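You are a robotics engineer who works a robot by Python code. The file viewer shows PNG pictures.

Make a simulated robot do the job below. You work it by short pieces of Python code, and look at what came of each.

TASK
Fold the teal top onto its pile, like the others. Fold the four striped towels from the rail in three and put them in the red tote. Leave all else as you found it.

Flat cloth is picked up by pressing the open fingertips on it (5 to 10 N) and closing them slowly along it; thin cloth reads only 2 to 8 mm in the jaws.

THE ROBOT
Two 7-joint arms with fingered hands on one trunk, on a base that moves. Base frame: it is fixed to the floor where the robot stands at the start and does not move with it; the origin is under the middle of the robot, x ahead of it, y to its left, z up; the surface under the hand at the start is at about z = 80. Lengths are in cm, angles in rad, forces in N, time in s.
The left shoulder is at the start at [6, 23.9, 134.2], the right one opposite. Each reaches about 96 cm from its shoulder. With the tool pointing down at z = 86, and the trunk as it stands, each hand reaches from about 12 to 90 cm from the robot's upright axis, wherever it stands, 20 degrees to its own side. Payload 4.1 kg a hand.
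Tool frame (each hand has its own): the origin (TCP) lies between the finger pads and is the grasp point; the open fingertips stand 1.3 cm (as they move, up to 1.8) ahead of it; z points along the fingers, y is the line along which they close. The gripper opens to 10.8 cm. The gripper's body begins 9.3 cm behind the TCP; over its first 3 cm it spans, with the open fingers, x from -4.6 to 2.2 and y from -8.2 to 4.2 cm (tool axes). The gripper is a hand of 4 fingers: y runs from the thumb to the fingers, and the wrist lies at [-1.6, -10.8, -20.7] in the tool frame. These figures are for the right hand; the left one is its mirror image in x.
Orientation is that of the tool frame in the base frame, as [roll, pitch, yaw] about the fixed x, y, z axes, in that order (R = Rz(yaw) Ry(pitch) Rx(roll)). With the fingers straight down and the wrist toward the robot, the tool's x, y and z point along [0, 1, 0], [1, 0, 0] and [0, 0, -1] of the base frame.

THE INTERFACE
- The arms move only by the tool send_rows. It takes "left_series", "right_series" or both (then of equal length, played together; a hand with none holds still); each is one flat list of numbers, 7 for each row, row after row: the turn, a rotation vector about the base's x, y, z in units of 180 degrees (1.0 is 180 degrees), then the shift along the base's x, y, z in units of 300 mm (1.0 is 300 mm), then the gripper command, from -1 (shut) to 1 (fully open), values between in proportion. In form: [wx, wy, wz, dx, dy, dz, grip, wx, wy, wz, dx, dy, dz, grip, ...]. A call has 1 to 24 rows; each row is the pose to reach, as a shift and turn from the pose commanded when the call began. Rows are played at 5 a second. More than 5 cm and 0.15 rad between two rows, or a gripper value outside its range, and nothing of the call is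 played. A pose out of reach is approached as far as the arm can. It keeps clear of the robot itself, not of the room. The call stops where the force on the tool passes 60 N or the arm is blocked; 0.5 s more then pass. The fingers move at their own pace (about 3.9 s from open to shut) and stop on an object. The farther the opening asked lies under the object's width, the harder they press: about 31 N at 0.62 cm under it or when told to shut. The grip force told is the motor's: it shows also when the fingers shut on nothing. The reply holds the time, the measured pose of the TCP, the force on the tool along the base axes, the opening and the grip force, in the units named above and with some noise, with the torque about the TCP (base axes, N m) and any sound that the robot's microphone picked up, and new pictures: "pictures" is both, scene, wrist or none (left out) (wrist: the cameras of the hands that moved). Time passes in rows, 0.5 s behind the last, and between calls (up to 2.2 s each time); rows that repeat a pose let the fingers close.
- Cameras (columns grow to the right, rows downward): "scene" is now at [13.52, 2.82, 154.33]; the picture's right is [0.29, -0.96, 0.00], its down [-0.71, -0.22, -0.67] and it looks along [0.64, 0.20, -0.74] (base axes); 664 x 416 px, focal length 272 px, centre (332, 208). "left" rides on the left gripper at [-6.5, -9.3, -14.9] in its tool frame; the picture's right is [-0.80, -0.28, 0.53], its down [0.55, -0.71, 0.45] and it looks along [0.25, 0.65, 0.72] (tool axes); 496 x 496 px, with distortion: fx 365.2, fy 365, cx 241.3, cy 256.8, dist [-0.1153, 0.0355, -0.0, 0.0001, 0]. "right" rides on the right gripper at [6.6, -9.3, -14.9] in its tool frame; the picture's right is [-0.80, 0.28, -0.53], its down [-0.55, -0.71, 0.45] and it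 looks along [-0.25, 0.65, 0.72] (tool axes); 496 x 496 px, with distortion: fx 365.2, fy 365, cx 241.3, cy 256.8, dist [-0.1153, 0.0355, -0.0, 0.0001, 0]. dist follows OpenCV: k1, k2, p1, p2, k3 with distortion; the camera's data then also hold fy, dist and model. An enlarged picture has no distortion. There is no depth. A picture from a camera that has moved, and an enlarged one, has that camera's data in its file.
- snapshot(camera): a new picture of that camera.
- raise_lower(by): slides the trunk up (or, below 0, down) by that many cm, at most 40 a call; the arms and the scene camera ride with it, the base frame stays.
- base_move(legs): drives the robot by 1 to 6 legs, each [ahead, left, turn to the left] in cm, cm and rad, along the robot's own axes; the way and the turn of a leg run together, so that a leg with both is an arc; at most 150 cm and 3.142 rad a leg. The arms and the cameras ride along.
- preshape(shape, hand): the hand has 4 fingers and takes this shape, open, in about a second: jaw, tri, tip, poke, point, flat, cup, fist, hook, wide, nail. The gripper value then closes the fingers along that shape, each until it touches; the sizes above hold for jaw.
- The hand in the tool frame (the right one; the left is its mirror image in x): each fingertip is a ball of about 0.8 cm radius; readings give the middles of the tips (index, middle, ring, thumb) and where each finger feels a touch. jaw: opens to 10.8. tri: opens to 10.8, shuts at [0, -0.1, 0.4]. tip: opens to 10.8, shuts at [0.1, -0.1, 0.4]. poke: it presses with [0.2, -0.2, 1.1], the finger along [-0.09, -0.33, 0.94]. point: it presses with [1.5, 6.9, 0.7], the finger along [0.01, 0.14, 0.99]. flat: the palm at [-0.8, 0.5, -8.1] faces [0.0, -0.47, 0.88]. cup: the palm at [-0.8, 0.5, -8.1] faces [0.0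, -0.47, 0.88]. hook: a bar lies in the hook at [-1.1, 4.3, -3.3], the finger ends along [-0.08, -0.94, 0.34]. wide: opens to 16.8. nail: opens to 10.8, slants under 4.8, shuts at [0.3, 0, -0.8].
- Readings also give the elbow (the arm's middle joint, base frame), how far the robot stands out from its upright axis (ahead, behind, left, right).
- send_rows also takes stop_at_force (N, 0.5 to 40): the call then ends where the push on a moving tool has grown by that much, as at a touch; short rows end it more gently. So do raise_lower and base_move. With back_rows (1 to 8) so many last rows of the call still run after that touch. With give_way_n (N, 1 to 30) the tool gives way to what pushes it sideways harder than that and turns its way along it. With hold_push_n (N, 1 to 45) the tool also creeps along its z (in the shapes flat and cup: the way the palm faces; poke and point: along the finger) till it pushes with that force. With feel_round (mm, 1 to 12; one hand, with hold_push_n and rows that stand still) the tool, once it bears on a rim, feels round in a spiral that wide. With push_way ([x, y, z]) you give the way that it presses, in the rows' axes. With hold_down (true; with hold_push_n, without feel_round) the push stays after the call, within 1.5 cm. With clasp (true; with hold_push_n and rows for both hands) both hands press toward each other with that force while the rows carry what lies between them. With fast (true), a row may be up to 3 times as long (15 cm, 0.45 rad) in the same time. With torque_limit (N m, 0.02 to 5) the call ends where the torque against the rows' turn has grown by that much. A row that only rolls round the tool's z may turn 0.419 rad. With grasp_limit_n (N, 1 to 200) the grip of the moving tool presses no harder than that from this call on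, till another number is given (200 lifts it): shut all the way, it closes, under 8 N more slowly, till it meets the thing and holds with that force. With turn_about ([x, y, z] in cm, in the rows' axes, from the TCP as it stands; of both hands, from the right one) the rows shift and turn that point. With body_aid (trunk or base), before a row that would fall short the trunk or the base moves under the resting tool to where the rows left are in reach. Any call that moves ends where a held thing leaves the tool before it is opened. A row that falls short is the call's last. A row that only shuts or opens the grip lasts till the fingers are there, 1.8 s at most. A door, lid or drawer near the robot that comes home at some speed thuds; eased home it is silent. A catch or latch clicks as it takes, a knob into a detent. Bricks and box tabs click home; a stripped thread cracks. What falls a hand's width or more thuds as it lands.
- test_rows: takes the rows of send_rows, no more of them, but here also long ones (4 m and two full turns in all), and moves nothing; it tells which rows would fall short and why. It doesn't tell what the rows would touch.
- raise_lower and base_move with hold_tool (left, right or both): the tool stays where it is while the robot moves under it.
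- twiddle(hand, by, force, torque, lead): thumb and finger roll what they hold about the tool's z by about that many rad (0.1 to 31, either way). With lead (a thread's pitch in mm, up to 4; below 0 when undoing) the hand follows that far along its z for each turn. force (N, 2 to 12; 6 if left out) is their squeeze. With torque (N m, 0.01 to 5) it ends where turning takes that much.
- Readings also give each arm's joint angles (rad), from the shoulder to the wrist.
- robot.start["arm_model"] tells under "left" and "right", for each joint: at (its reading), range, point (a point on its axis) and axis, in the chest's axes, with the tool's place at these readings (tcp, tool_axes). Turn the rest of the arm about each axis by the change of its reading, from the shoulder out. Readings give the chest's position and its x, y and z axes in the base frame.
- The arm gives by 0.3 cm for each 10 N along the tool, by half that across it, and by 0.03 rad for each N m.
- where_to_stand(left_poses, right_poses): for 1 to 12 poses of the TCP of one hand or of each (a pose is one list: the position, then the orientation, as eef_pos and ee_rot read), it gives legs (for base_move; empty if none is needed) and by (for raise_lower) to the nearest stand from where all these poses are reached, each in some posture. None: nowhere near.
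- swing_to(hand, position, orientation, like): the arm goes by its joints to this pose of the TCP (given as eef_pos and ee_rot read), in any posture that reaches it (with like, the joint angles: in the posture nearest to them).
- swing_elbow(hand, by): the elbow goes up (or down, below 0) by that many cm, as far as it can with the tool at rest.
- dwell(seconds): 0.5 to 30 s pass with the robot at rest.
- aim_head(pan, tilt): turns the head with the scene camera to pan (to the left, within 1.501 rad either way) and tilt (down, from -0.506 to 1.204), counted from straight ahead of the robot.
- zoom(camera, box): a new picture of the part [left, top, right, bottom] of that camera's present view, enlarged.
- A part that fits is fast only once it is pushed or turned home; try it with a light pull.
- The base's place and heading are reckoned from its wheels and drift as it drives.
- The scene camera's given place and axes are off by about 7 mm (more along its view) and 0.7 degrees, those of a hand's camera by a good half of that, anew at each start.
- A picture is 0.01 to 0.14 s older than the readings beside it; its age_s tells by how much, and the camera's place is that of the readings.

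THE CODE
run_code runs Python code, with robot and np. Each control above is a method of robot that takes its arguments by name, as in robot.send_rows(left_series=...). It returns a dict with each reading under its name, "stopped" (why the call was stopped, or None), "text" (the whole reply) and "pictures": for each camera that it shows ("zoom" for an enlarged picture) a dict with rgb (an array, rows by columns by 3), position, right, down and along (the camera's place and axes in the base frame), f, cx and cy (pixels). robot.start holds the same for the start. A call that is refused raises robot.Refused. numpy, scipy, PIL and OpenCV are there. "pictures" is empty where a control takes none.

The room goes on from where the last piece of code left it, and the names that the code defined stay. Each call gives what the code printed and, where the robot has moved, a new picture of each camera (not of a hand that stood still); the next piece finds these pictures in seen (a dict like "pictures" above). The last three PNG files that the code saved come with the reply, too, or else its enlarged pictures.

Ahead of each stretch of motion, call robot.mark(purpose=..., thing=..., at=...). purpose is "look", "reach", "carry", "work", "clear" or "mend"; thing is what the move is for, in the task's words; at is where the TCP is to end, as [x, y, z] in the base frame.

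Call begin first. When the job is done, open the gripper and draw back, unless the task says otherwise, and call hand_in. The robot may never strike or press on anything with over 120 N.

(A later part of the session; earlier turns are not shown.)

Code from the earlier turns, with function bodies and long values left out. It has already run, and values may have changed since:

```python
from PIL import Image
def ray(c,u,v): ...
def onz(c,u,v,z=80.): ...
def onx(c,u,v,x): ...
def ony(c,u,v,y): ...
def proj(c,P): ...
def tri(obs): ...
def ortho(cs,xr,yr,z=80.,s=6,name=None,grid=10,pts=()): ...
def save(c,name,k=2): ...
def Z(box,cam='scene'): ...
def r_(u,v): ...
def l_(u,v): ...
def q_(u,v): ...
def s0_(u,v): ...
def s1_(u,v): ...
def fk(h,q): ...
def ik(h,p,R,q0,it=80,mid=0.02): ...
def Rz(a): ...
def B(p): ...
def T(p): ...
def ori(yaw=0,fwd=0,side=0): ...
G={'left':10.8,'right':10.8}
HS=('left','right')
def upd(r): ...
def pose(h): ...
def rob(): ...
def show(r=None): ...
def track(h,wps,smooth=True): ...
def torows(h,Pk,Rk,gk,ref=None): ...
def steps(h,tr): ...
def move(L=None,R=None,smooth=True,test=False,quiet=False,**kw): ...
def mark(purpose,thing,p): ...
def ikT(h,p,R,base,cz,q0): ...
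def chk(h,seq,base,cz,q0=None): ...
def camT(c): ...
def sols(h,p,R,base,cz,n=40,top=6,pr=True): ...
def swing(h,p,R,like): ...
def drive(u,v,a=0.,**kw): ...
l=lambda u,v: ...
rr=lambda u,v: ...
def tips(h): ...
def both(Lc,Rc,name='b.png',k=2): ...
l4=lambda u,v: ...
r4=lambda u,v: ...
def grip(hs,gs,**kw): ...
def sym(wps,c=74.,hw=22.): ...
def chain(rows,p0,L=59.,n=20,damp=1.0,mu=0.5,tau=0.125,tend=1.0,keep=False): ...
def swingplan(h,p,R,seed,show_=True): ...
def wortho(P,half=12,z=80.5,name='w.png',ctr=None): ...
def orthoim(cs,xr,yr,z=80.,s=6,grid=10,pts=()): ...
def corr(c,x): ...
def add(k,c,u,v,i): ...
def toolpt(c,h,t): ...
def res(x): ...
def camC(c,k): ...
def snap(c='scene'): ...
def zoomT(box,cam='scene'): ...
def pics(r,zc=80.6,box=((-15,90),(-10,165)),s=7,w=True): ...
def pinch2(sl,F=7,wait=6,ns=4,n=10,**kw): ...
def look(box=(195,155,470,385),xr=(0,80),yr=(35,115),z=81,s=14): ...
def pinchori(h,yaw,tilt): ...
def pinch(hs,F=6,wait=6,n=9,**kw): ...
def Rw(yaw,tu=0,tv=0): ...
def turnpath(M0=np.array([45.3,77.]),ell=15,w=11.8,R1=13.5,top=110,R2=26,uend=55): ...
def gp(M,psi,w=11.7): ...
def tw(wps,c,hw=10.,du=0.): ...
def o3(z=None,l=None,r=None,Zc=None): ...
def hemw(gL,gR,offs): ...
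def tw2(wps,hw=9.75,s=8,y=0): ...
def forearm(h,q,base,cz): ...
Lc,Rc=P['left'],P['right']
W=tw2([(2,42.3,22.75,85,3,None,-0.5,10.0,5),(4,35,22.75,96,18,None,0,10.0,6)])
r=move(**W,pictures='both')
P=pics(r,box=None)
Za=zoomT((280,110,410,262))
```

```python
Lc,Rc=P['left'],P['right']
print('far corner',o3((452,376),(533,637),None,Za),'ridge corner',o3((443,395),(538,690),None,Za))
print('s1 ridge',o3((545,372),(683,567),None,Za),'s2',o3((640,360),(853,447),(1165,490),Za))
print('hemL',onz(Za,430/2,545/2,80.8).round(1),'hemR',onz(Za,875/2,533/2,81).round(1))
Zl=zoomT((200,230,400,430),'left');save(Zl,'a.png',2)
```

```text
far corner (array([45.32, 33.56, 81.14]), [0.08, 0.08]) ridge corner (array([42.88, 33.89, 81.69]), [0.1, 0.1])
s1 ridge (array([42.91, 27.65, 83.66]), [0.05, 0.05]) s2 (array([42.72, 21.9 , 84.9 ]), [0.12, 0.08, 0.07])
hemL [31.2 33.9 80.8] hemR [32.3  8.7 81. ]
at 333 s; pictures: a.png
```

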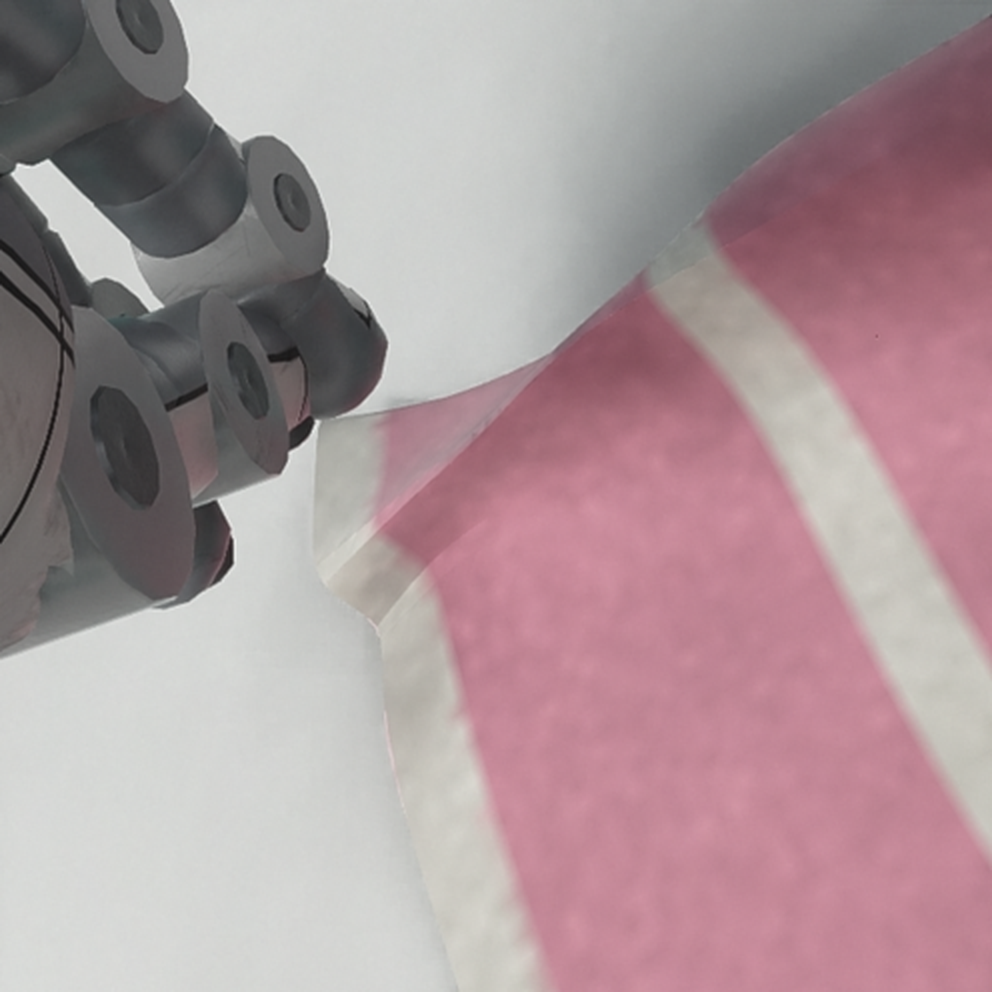

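```python
mark('mend','pink striped towel',(42.8,31,81.5))
G['left']=0.
r=move(L=[(8,(42.5,31.2,86.5),ori(0,4,0),5.6),(4,(42.7,31.0,82.6),ori(0,4,0),6.2)],pictures='both')
P=pics(r,box=None);print(tips('left').round(1))
r=pinch(['left'],F=8,wait=5,n=12,pictures='both');print(tips('left').round(1))
P2={k:snap(k) for k in HS};both(P['left'],P2['left'])
Za=zoomT((280,130,410,262));save(Za,'a.png',2)
```

```text
rows 12 err {'left': 0.1}
t 336.0 stopped: None | robot [-4.0675e+01  2.4822e+01 -1.0000e-03] chest z 121.97
  left [42.7 30.9 82.7] z [ 0.07  0.   -1.  ] y [ 1.   -0.    0.07] F [1.0, 2.2, -2.0] w 5.95 gf 0.1 elb [  5.  53. 116.] q [1.36, 0.44, -1.79, 1.11, 0.78, -0.74, 1.53]
  right [40.7 12.7 87.4] z [ 0.1   0.09 -0.99] y [ 0.99 -0.01  0.1 ] F [1.5, -0.9, -0.3] w 0.22 gf 30.7 elb [  4. -12. 121.] q [1.42, 0.68, -1.86, 1.39, 0.68, -0.67, 1.71]
  > left joints allow a turn about the tool's z of: [0.524, -0.698]
[[46.6 30.1 82.6]
 [46.5 31.9 82.5]
 [46.6 33.7 83. ]
 [38.9 31.4 82. ]]
t 342.9 stopped: None | robot [-4.0675e+01  2.4822e+01 -1.0000e-03] chest z 121.98
  left [42.7 30.8 81.2] z [ 0.08 -0.   -1.  ] y [ 1.   -0.    0.08] F [-0.9, -1.6, 7.4] w 0.88 gf 30.7 elb [  5.  52. 114.] q [1.33, 0.41, -1.78, 1.06, 0.75, -0.72, 1.52]
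  right [40.6 12.7 87.5] z [ 0.1   0.09 -0.99] y [ 0.99 -0.01  0.1 ] F [0.1, 0.2, -2.0] w 0.22 gf 30.4 elb [  4. -11. 121.] q [1.42, 0.68, -1.86, 1.39, 0.68, -0.67, 1.7]
  > left_mean force: [1.35, 1.18, 6.61]
  > right_mean force: [1.3, -0.57, -0.92]
  > left joints allow a turn about the tool's z of: [0.524, -0.873]
[[44.2 30.6 81. ]
 [43.7 31.9 81. ]
 [43.4 33.6 81.3]
 [42.6 30.6 81.4]]
at 343 s; pictures: scene, left, b.png, a.png
```

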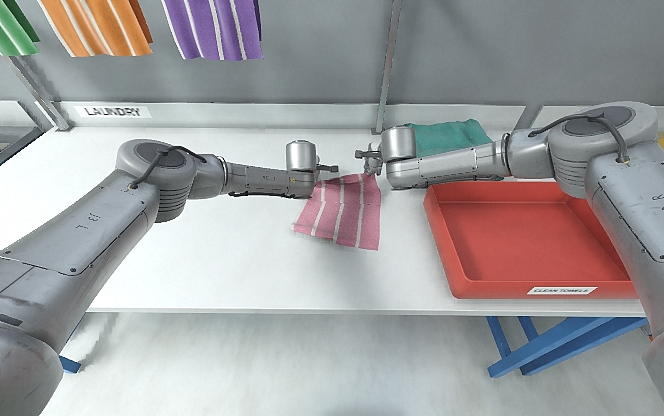

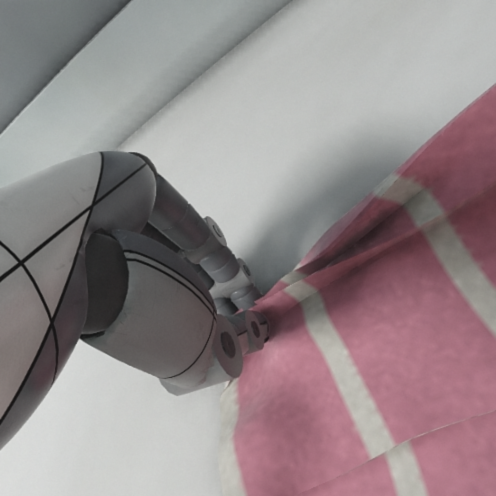

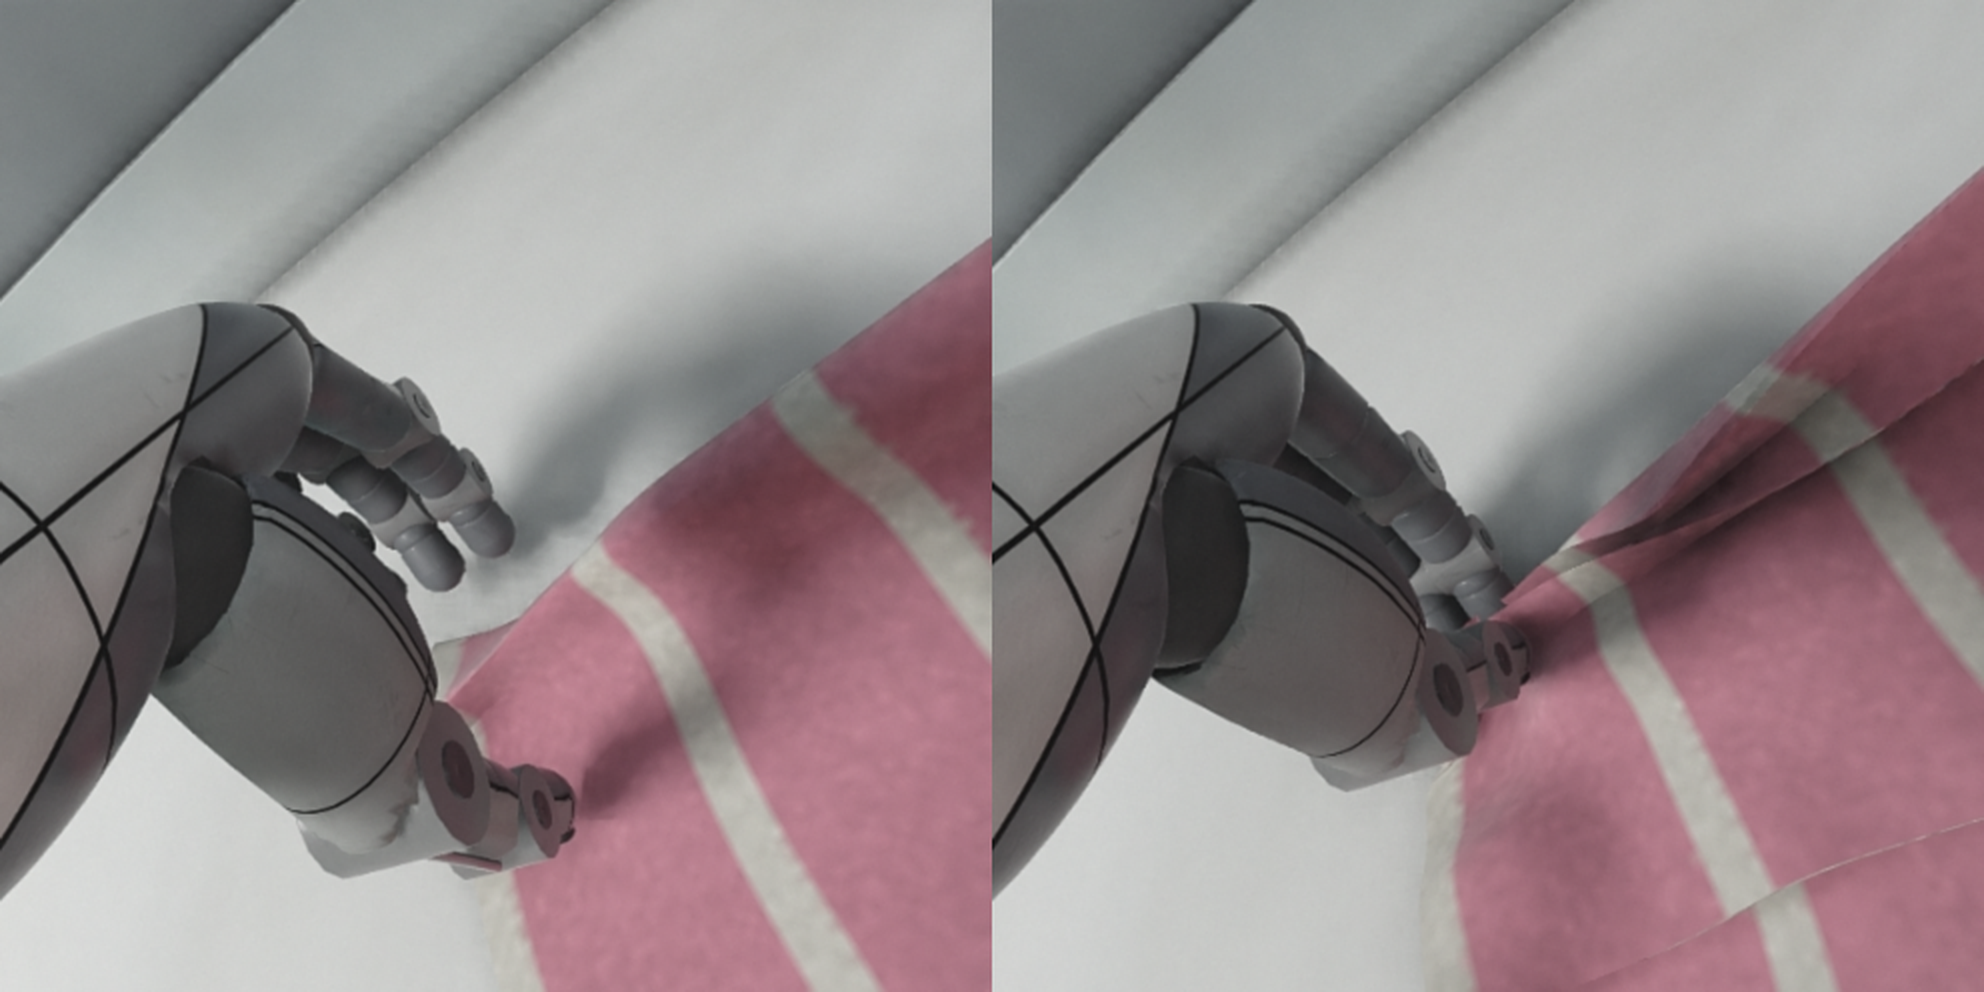

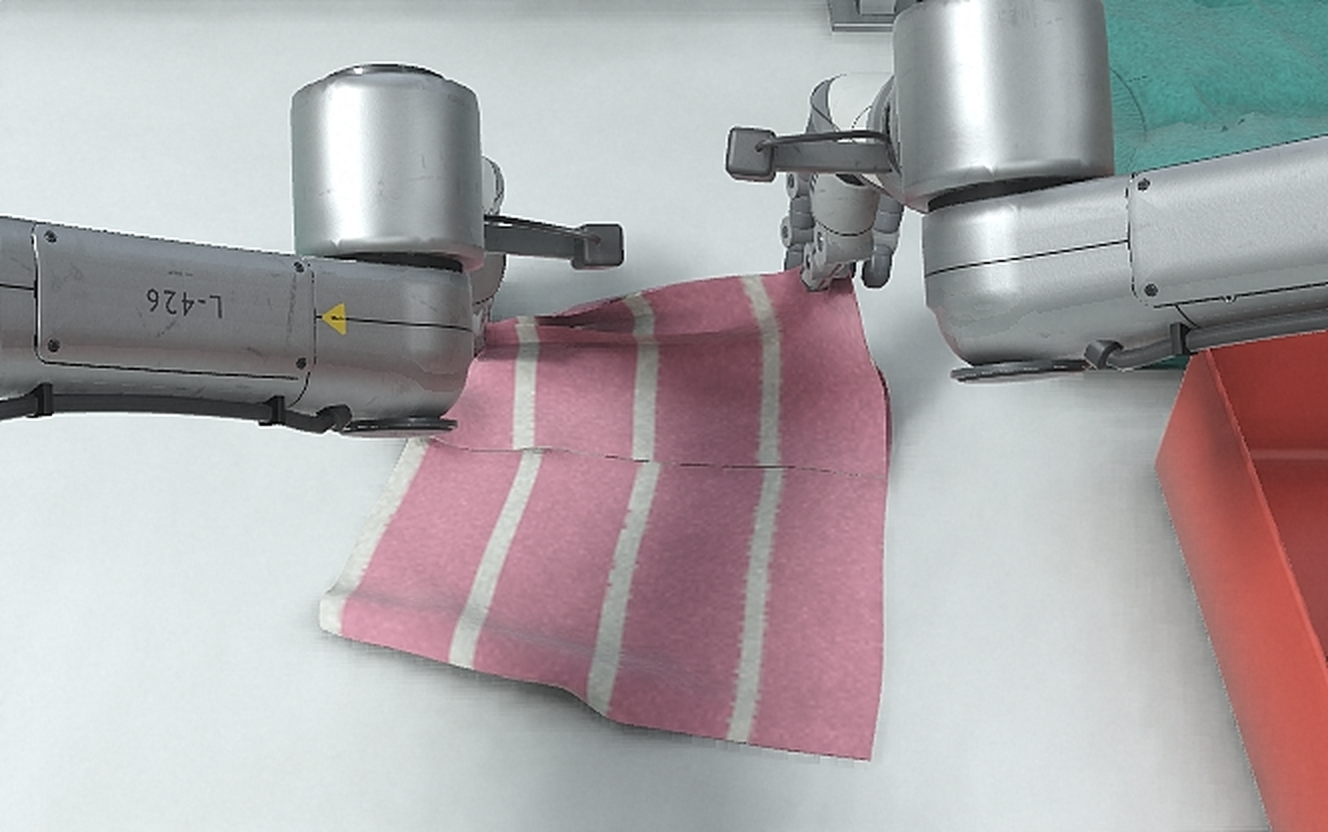

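```python
mark('carry','pink striped towel',(16,-26,84))
L=[(3,(41,31.0,87),ori(0,6,-2),None),(4,(32,31.0,98),ori(0,20,-5),None),(5,(24,31.0,112),ori(0,40,-6),None),(3,(22,31.0,119),ori(0,50,-6),None)]
R=[(3,(39.6,12.7,89.5),ori(0,8,5),None),(4,(32,12.7,100.5),ori(0,20,6),None),(5,(24,12.7,114.5),ori(0,40,6),None),(3,(22,12.7,121.5),ori(0,50,6),None)]
r=move(L=L,R=R,test=True)
if 'every row' in r['text']:
    r=move(L=L,R=R,pictures='both');P=pics(r,box=None)
    Za=zoomT((250,60,450,260));save(Za,'a.png',2)
```

```text
N 15 every row is in reach
left fingertips at the last pose, as now bent (base frame): [[46.7, 32.4, 119.1], [46.5, 33.9, 118.9], [46.0, 35.7, 118.6], [45.4, 32.6, 118.3]]
right fingertips at the last pose, as now bent (base frame): [[48.3, 15.8, 122.1], [48.3, 13.5, 121.9], [48.0, 11.9, 121.6], [47.4, 14.8, 121.6]]
rows 15 err {'left': 0.7, 'right': 0.07}
t 347.7 stopped: None | robot [-4.0675e+01  2.4822e+01 -1.0000e-03] chest z 121.73
  left [ 21.9  31.1 118.3] z [ 0.76 -0.11 -0.65] y [0.65 0.   0.76] F [1.7, 2.0, -3.1] w 0.17 gf 31.2 elb [  0.  68. 129.] q [1.54, 0.96, -1.63, 2.37, -0.05, -1.62, 1.98]
  right [ 22.1  12.7 121.5] z [ 0.76  0.11 -0.64] y [0.64 0.   0.76] F [1.7, 1.4, -0.2] w 0.17 gf 31.1 elb [ -5. -24. 133.] q [1.62, 1.16, -1.69, 2.42, -0.03, -1.47, 2.02]
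  > left joints allow a turn about the tool's z of: [4.712, -0.524]
  > right joints allow a turn about the tool's z of: [0.873, -6.283]
at 349 s; pictures: scene, right, left, b.png, a.png
```

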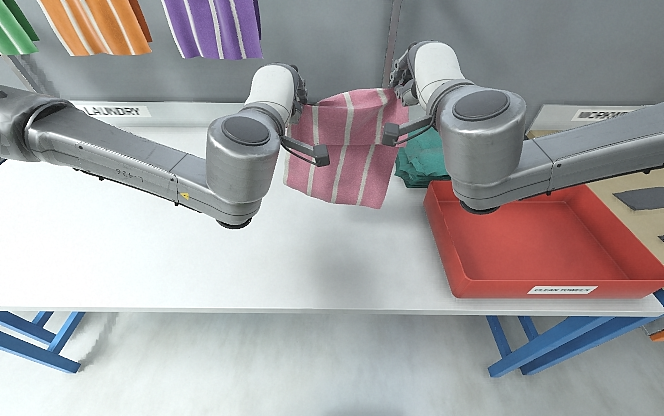

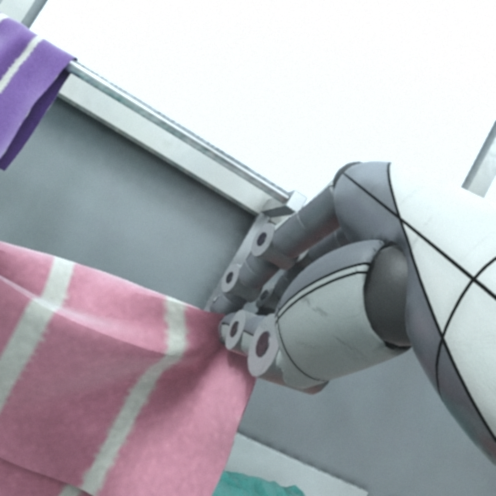

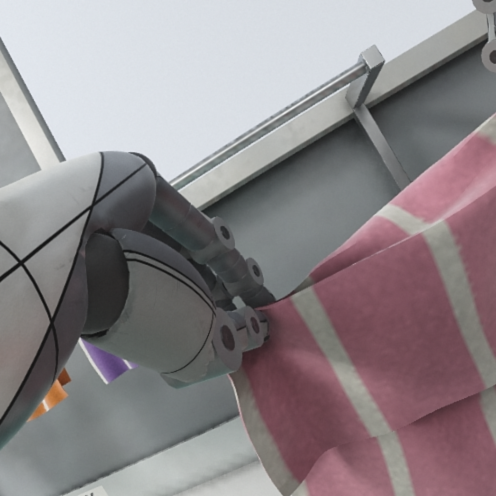

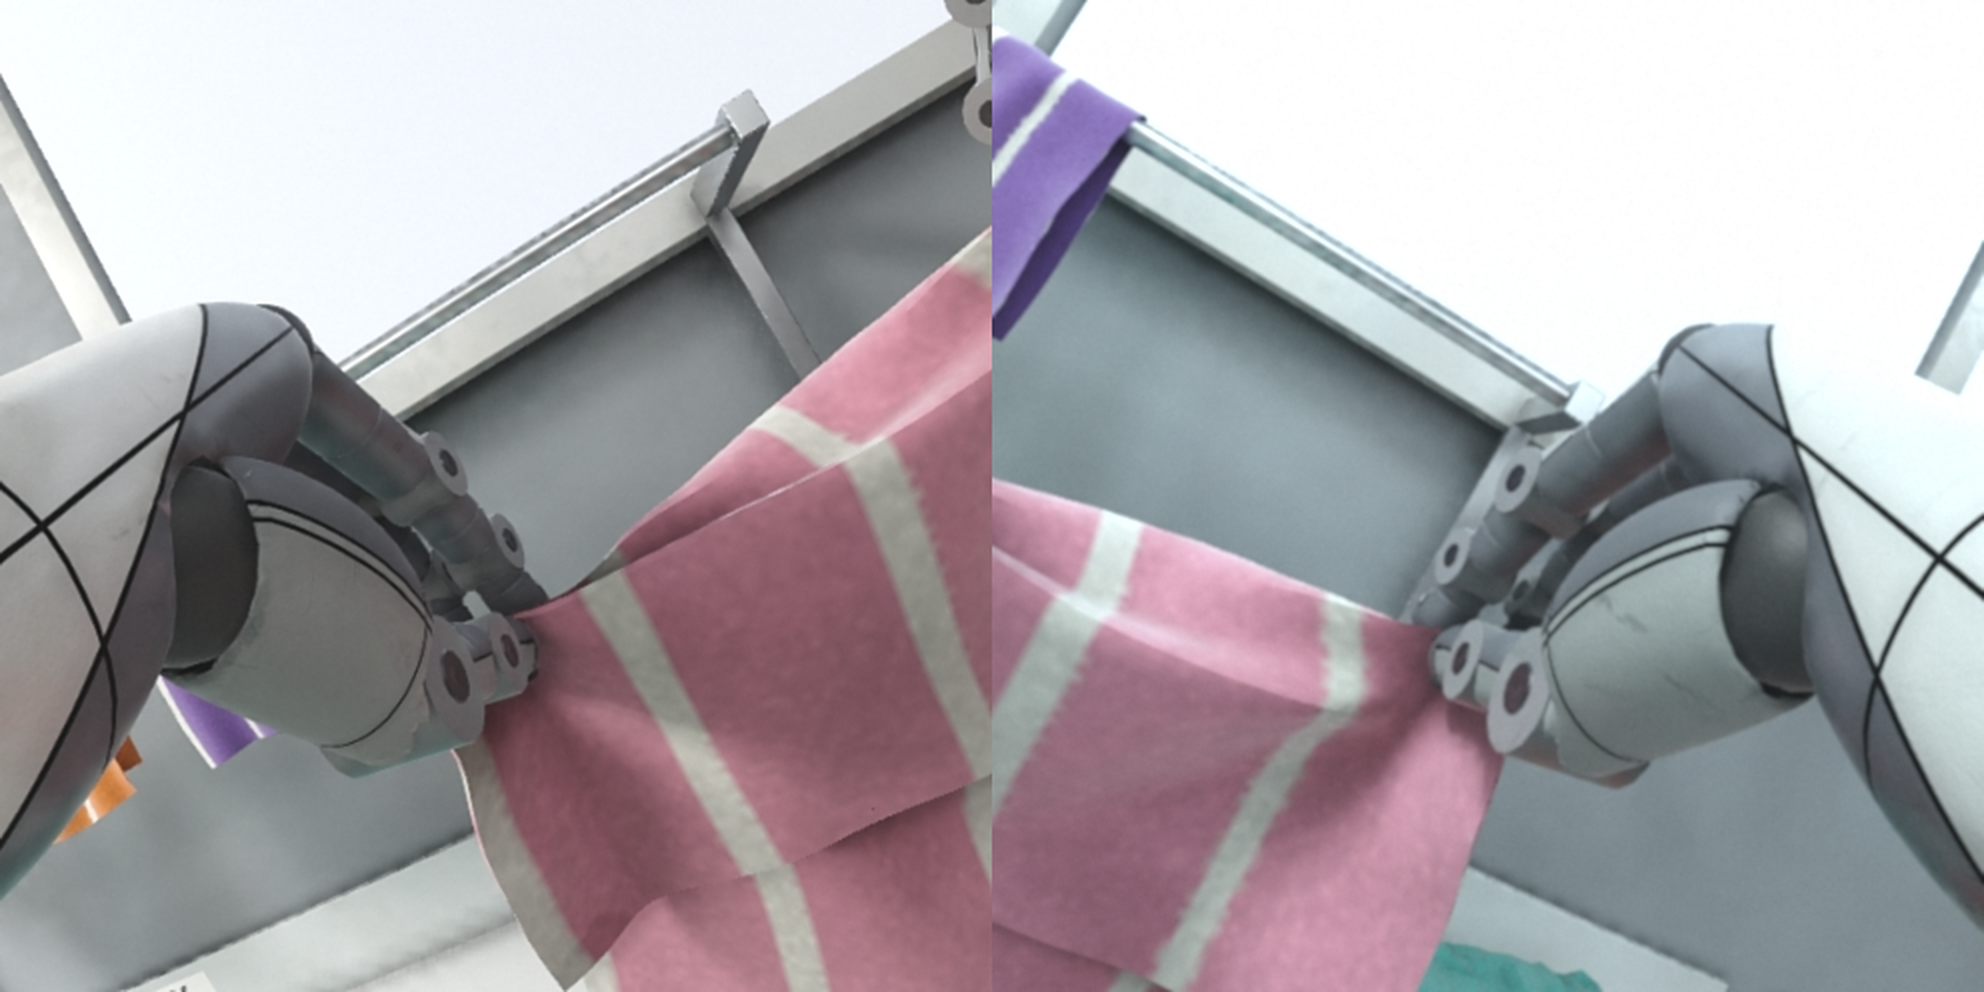

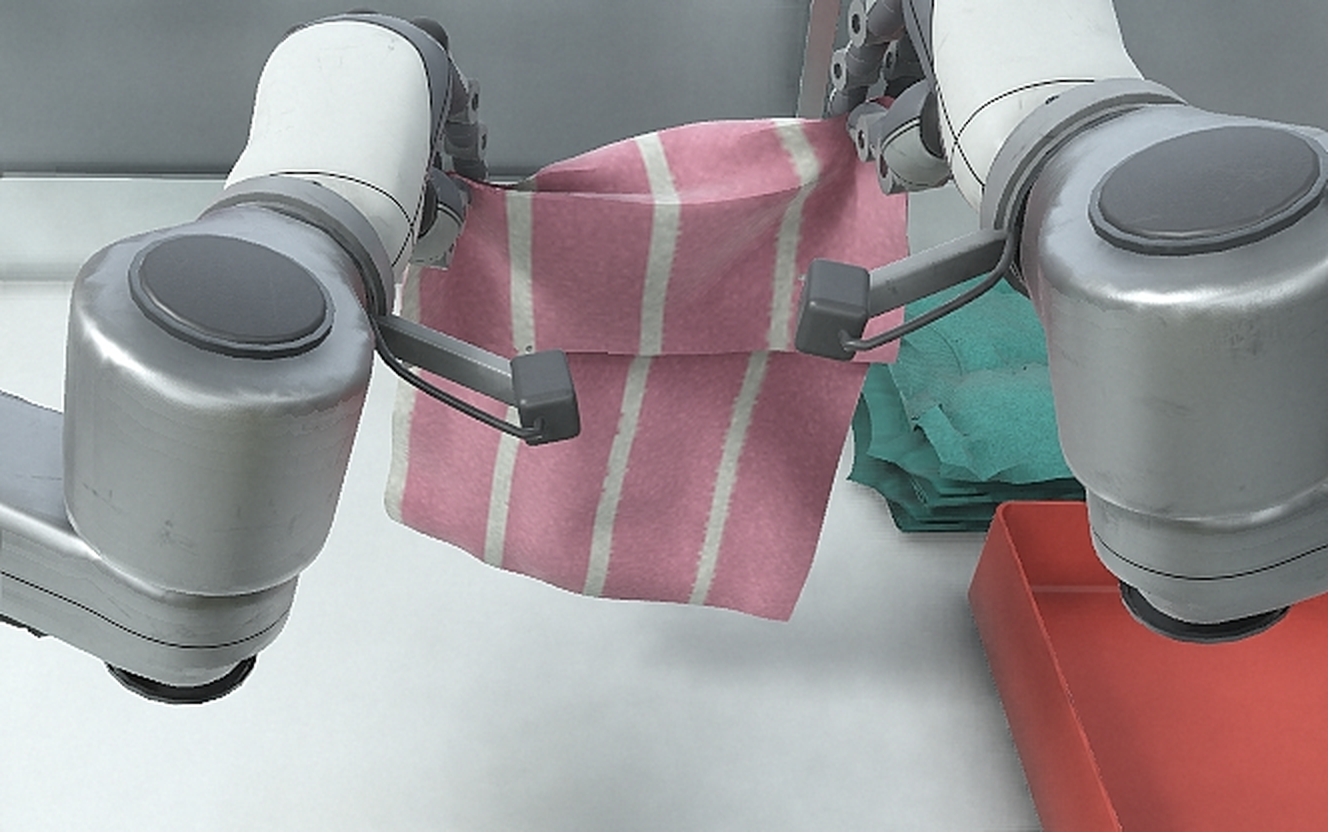

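```python
Zb=zoomT((275,150,395,225));save(Zb,'a.png',2)
for nm,px in dict(L=(388,512),s1=(492,567),s2=(595,597),s3=(698,605),R=(790,621),hemS1=(524,352),hemS2=(648,355),hemS3=(776,351),hemR=(895,363)).items(): print(nm,onx(Za,px[0]/2,px[1]/2,23.3).round(1))
Lc,Rc=P['left'],P['right']
print('hem s1',o3((524,352),(768,868),None,Za),'hem s3',o3((776,351),None,(1172,982),Za))
```

```text
L [23.3 36.5 98.4]
s1 [23.3 30.7 94. ]
s2 [23.3 24.4 91.5]
s3 [23.3 17.9 90.9]
R [23.3 11.9 89.5]
hemS1 [ 23.3  28.2 109.3]
hemS2 [ 23.3  21.9 109.2]
hemS3 [ 23.3  15.4 109.6]
hemR [ 23.3   9.2 108.9]
hem s1 (array([ 29.35,  28.56, 105.4 ]), [0.08, 0.08]) hem s3 (array([ 24.38,  15.07, 108.8 ]), [0.1, 0.1])
at 351 s; pictures: a.png
```

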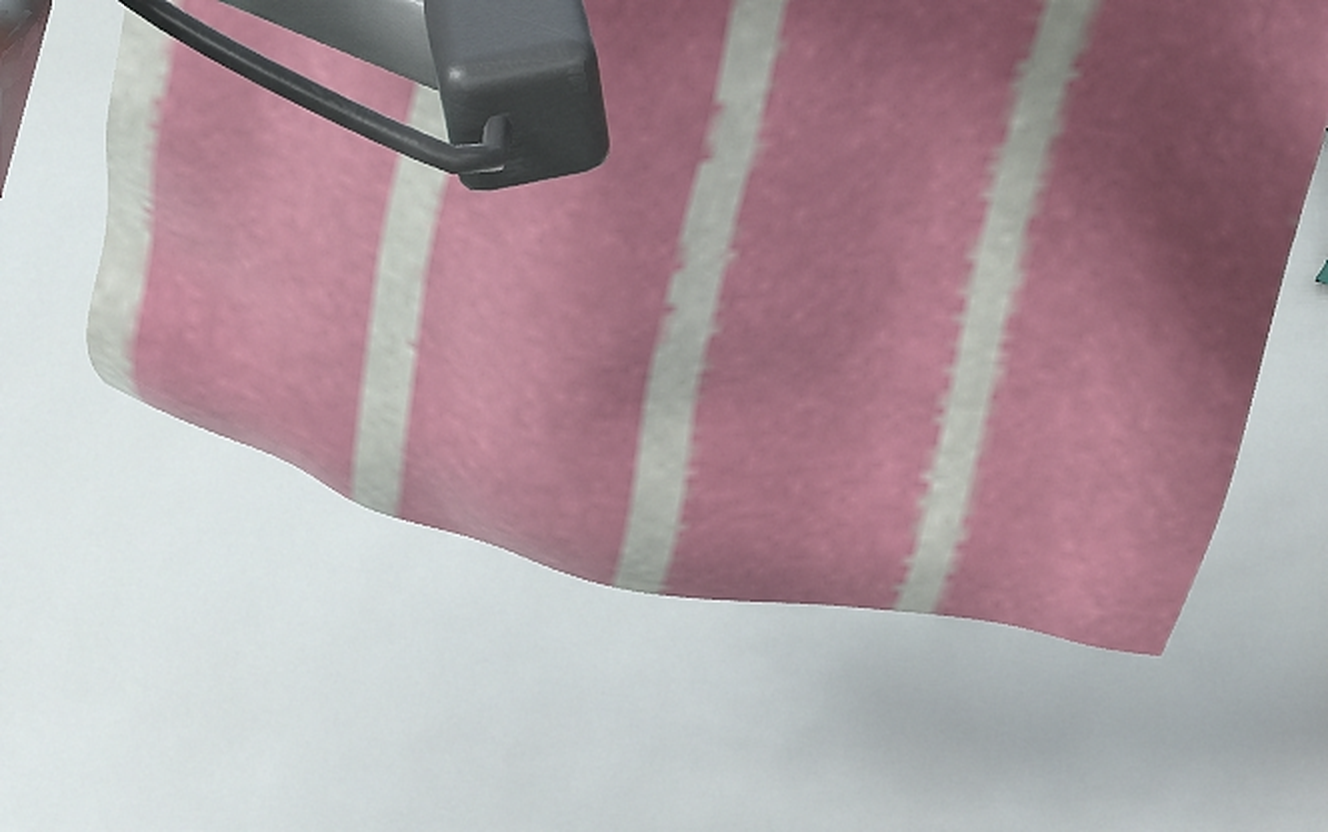

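```python
Za=zoomT((250,60,450,260));save(Za,'a.png',2)
P={k:snap(k) for k in HS};both(P['left'],P['right']);Lc,Rc=P['left'],P['right']
```

```text
at 354 s; pictures: a.png, b.png
```

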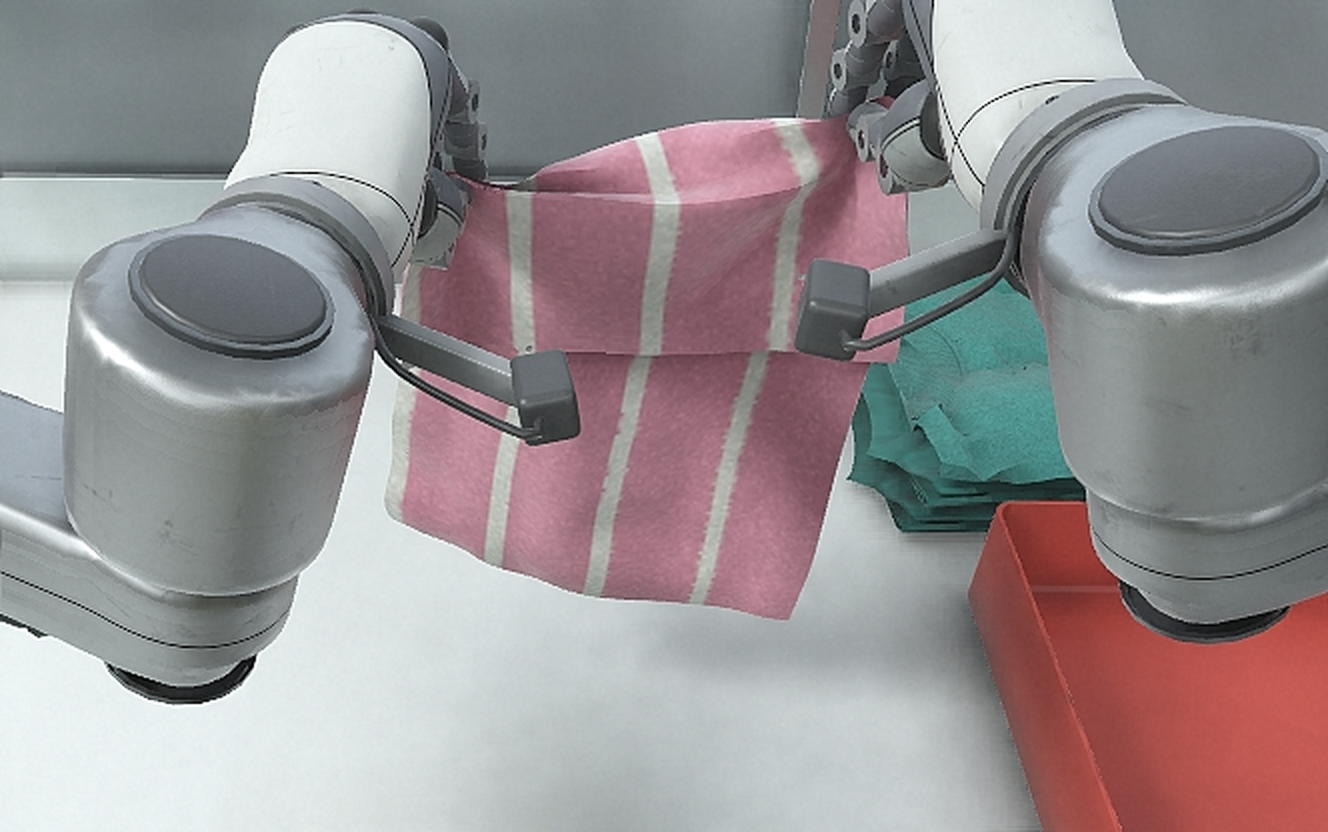

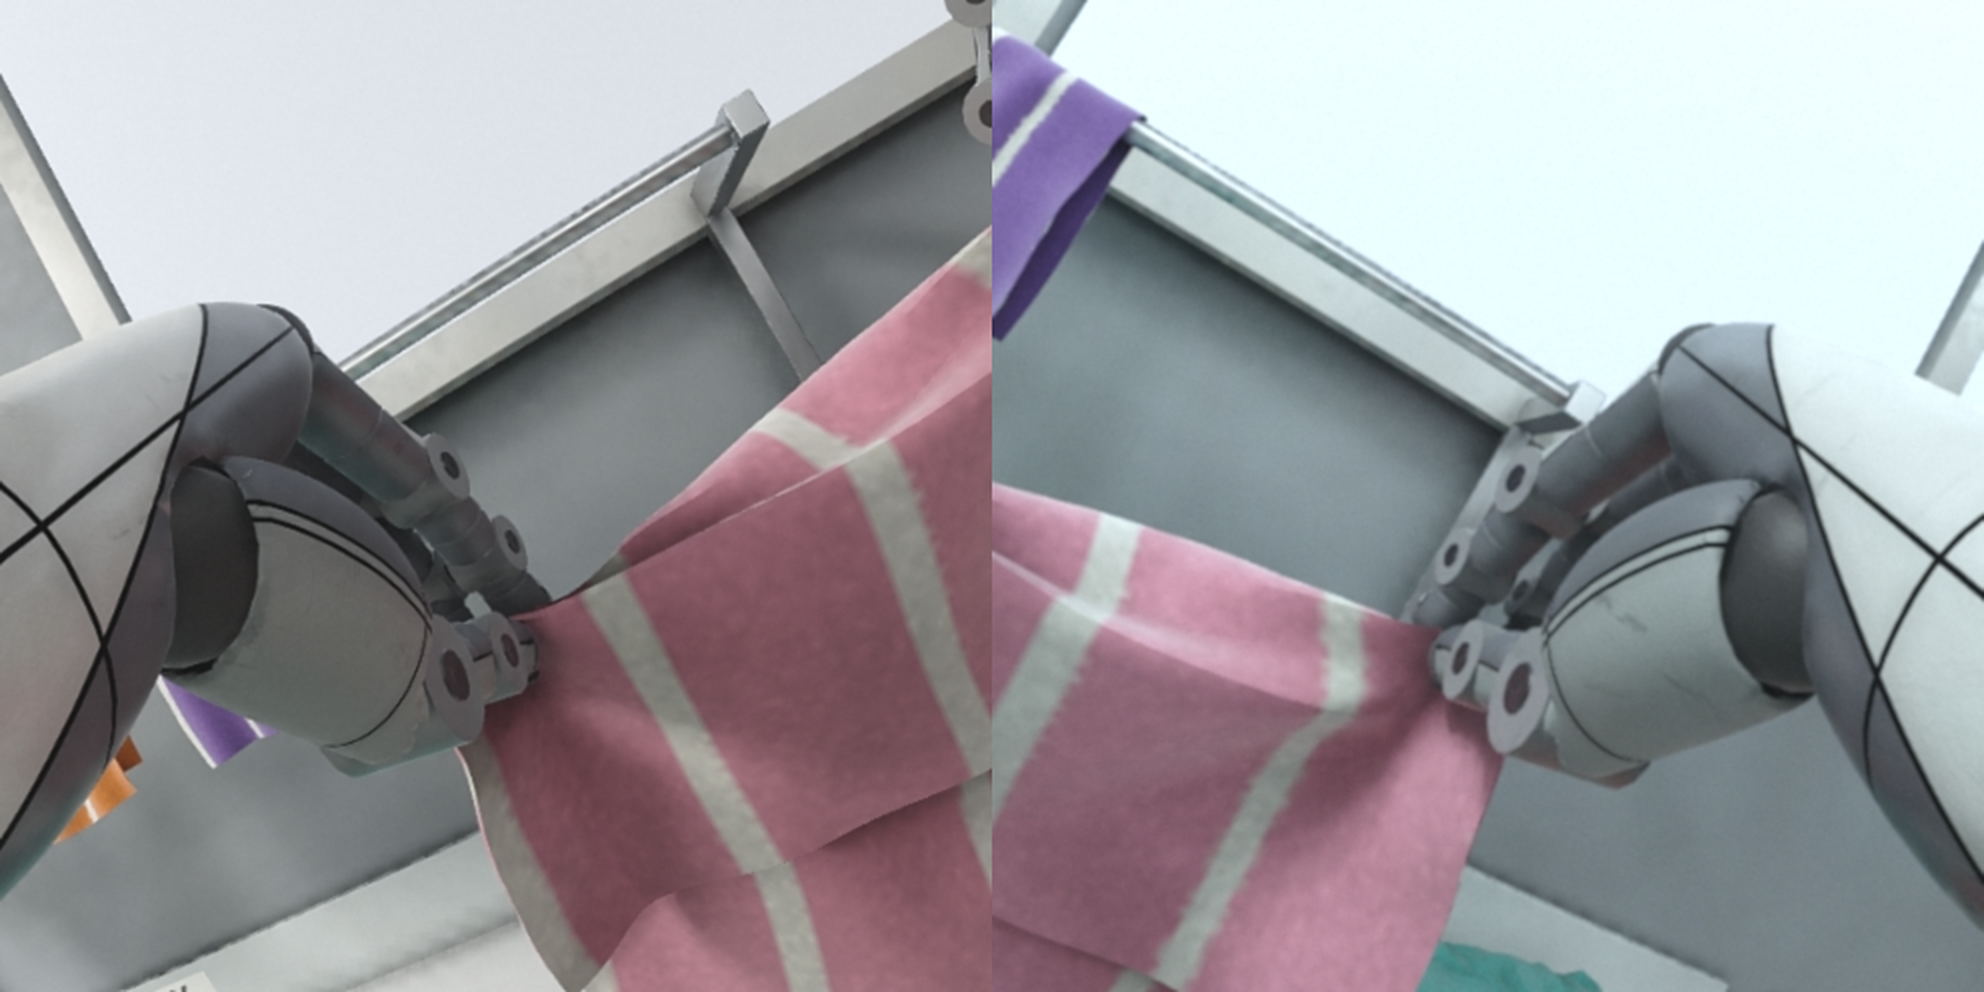

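```python
r=move(L=[(3,(22,30.8,119.6),ori(0,50,-6),None)],R=[(3,(22,12.9,124.8),ori(0,52,6),None)])
r=drive(-44.5,-25,0.)
S=snap();Za=zoomT((200,40,480,330));save(Za,'a.png',2)
Image.fromarray(orthoim([S],(-5,45),(-58,4),z=88.9,s=14,grid=5)).save('o.png')
```

```text
rows 3 err {'left': 0.08, 'right': 0.09}
t 356.5 stopped: None | robot [-4.0675e+01  2.4822e+01 -1.0000e-03] chest z 121.88
  left [ 22.   30.9 119.6] z [ 0.76 -0.1  -0.64] y [0.64 0.01 0.76] F [3.6, 1.7, -1.8] w 0.07 gf 31.3 elb [  1.  68. 129.] q [1.55, 0.95, -1.61, 2.37, -0.03, -1.64, 1.97]
  right [ 22.   13.  124.8] z [ 0.78  0.1  -0.61] y [0.61 0.   0.79] F [1.4, -0.1, -0.7] w 0.17 gf 31.9 elb [ -5. -24. 135.] q [1.67, 1.17, -1.67, 2.43, 0.0, -1.47, 2.0]
  > left joints allow a turn about the tool's z of: [4.712, -0.524]
  > right joints allow a turn about the tool's z of: [1.047, -6.283]
t 360.2 stopped: None | robot [-4.5237e+01 -2.5564e+01 -6.0000e-03] chest z 121.87
  left [ 17.9 -20.2 119.6] z [ 0.76 -0.1  -0.64] y [0.64 0.   0.76] F [1.0, 3.0, -2.3] w 0.07 gf 31.2 elb [ -3.  17. 129.] q [1.55, 0.95, -1.61, 2.37, -0.02, -1.64, 1.97]
  right [ 17.7 -38.1 124.8] z [ 0.79  0.1  -0.61] y [ 0.61 -0.    0.79] F [1.2, 0.7, -1.2] w 0.17 gf 30.9 elb [ -9. -75. 135.] q [1.67, 1.18, -1.67, 2.43, 0.0, -1.46, 2.0]
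at 360 s; pictures: scene, right, left, a.png, o.png
```

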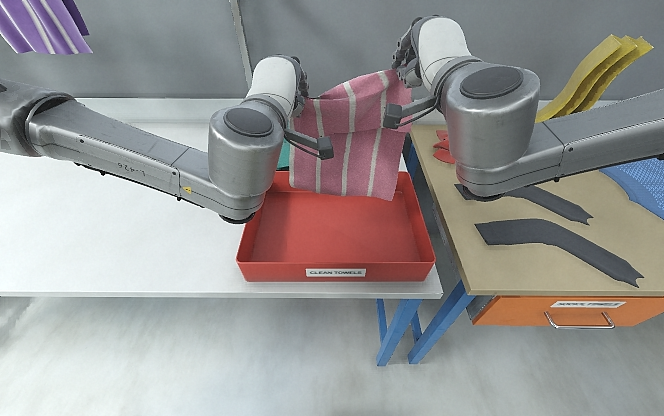

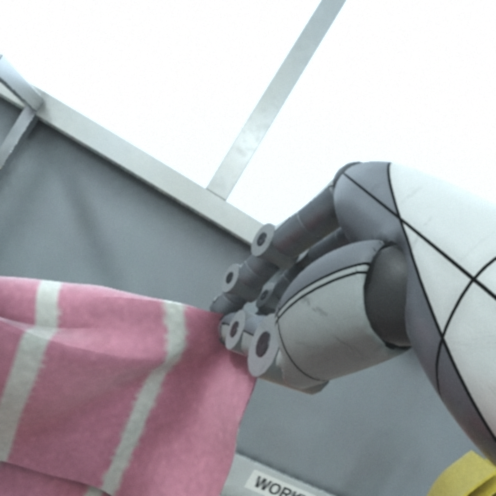

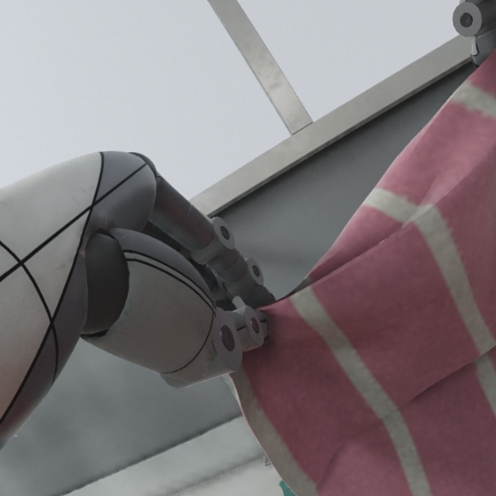

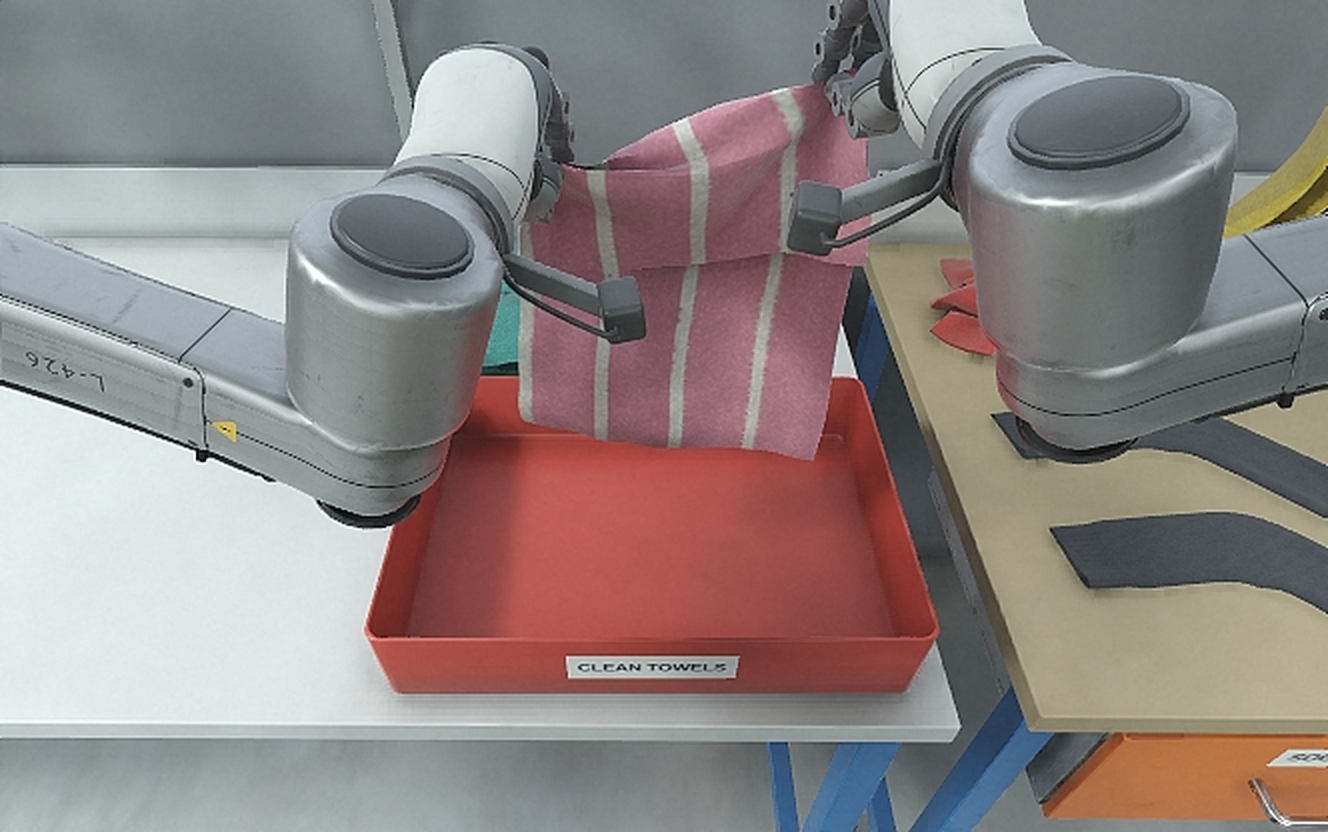

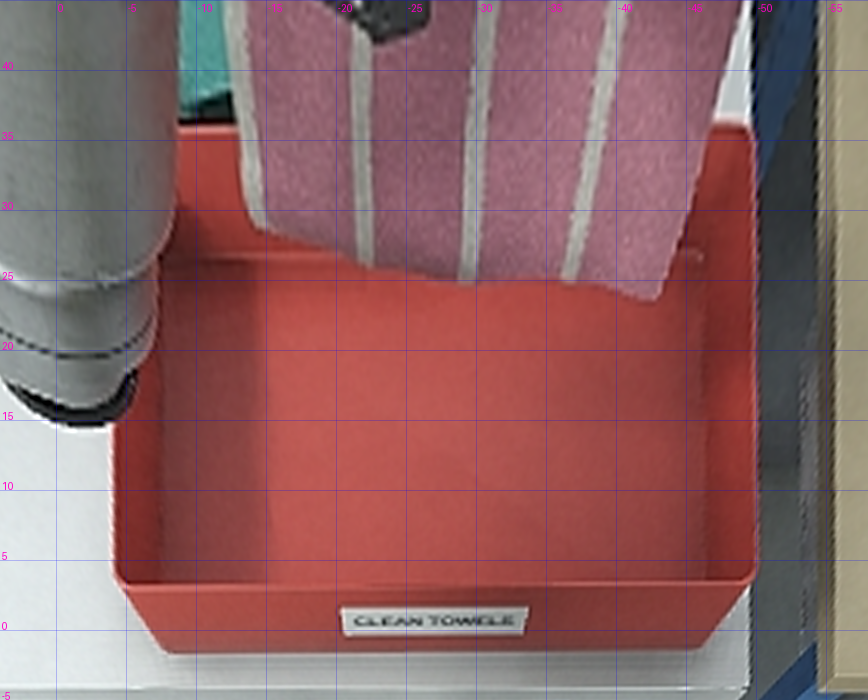

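```python
def tw3(wps,s=6):
    """wps: (rows,(uL,vL,zL),(uR,vR,zR),fwd,opening)"""
    return dict(L=[(n,a,ori(0,f,-s),g if not isinstance(g,tuple) else g[0]) for n,a,b,f,g in wps],R=[(n,b,ori(0,f,s),g if not isinstance(g,tuple) else g[1]) for n,a,b,f,g in wps])
vL,vR=-19.2,-37.0
W=tw3([(n,(u,vL,z-5.2),(u,vR,z),f,None) for n,u,z,f in [(6,9,113.5,42),(3,14.5,110.3,36),(3,23,106.5,28),(4,31.5,102.5,22),(3,33,97,16)]])
r=move(**W,test=True)
if 'every row' in r['text']:
    mark('work','pink striped towel',(19,-28,84))
    r=move(**W,pictures='both');P=pics(r,box=None)
    Za=look((230,130,450,290),xr=(0,45),yr=(-52,-2),z=81,s=20)
```

```text
N 19 right hand would fall short: row 6 (row 6: the arm would meet the robot's body; short by 1.6 cm and 0.035 rad; another posture of the arm reaches the last pose; with body_aid the robot looks for a place from which the rows are in reach)
left fingertips at the last pose, as now bent (base frame): [[62.1, -17.4, 91.7], [61.8, -15.5, 91.5], [60.9, -13.7, 91.6], [60.7, -16.8, 91.8]]
right fingertips at the last pose, as now bent (base frame): [[63.3, -32.9, 96.9], [63.2, -35.2, 96.8], [62.9, -36.8, 96.8], [62.3, -33.9, 97.1]]
at 362 s; pictures: scene
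```

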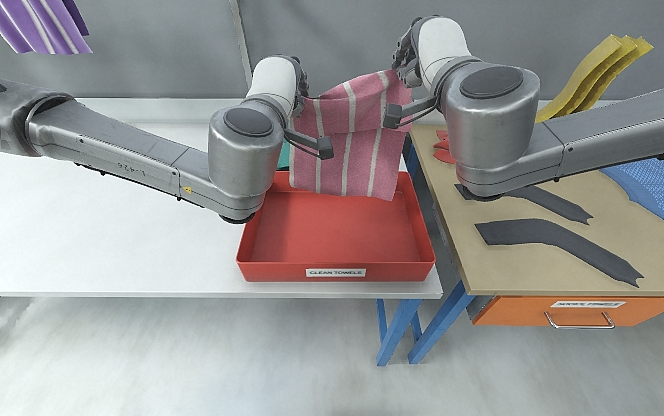

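```python
W=tw3([(n,(u,vL,z-5.2),(u,vR,z),f,None) for n,u,z,f in [(5,11.8,113,42),(2,16,110.3,36),(3,24,106.5,28),(4,32,102.5,22),(3,33.3,97,16)]])
r=move(**W,test=True)
if 'every row' in r['text']:
    mark('work','pink striped towel',(19,-28,84))
    r=move(**W,pictures='both');P=pics(r,box=None)
    Za=look((230,130,450,290),xr=(0,45),yr=(-52,-2),z=81,s=20)
```

```text
N 17 every row is in reach
left fingertips at the last pose, as now bent (base frame): [[62.4, -17.4, 91.7], [62.1, -15.4, 91.5], [61.2, -13.7, 91.6], [61.0, -16.8, 91.8]]
right fingertips at the last pose, as now bent (base frame): [[63.6, -32.9, 96.9], [63.5, -35.1, 96.8], [63.2, -36.8, 96.8], [62.6, -33.8, 97.1]]
rows 17 err {'left': 0.09, 'right': 0.16}
t 366.9 stopped: None | robot [-4.5236e+01 -2.5554e+01 -6.0000e-03] chest z 122.01
  left [ 33.3 -19.3  91.8] z [ 0.27 -0.1  -0.96] y [ 0.96 -0.    0.28] F [1.2, 2.6, 0.1] w 0.0 gf 30.6 elb [ -0.  12. 120.] q [1.36, 0.72, -1.71, 1.61, 0.35, -0.92, 1.87]
  right [ 33.4 -36.9  97. ] z [ 0.28  0.11 -0.95] y [ 0.96 -0.    0.28] F [2.0, -0.9, 0.0] w 0.15 gf 30.9 elb [ -6. -65. 107.] q [0.95, 0.63, -0.94, 1.67, 0.33, -1.17, 1.2]
  > left joints allow a turn about the tool's z of: [2.094, -1.047]
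  > right joints allow a turn about the tool's z of: [2.269, -2.269]
at 369 s; pictures: scene, right, left, b.png, a.png, o.png
```

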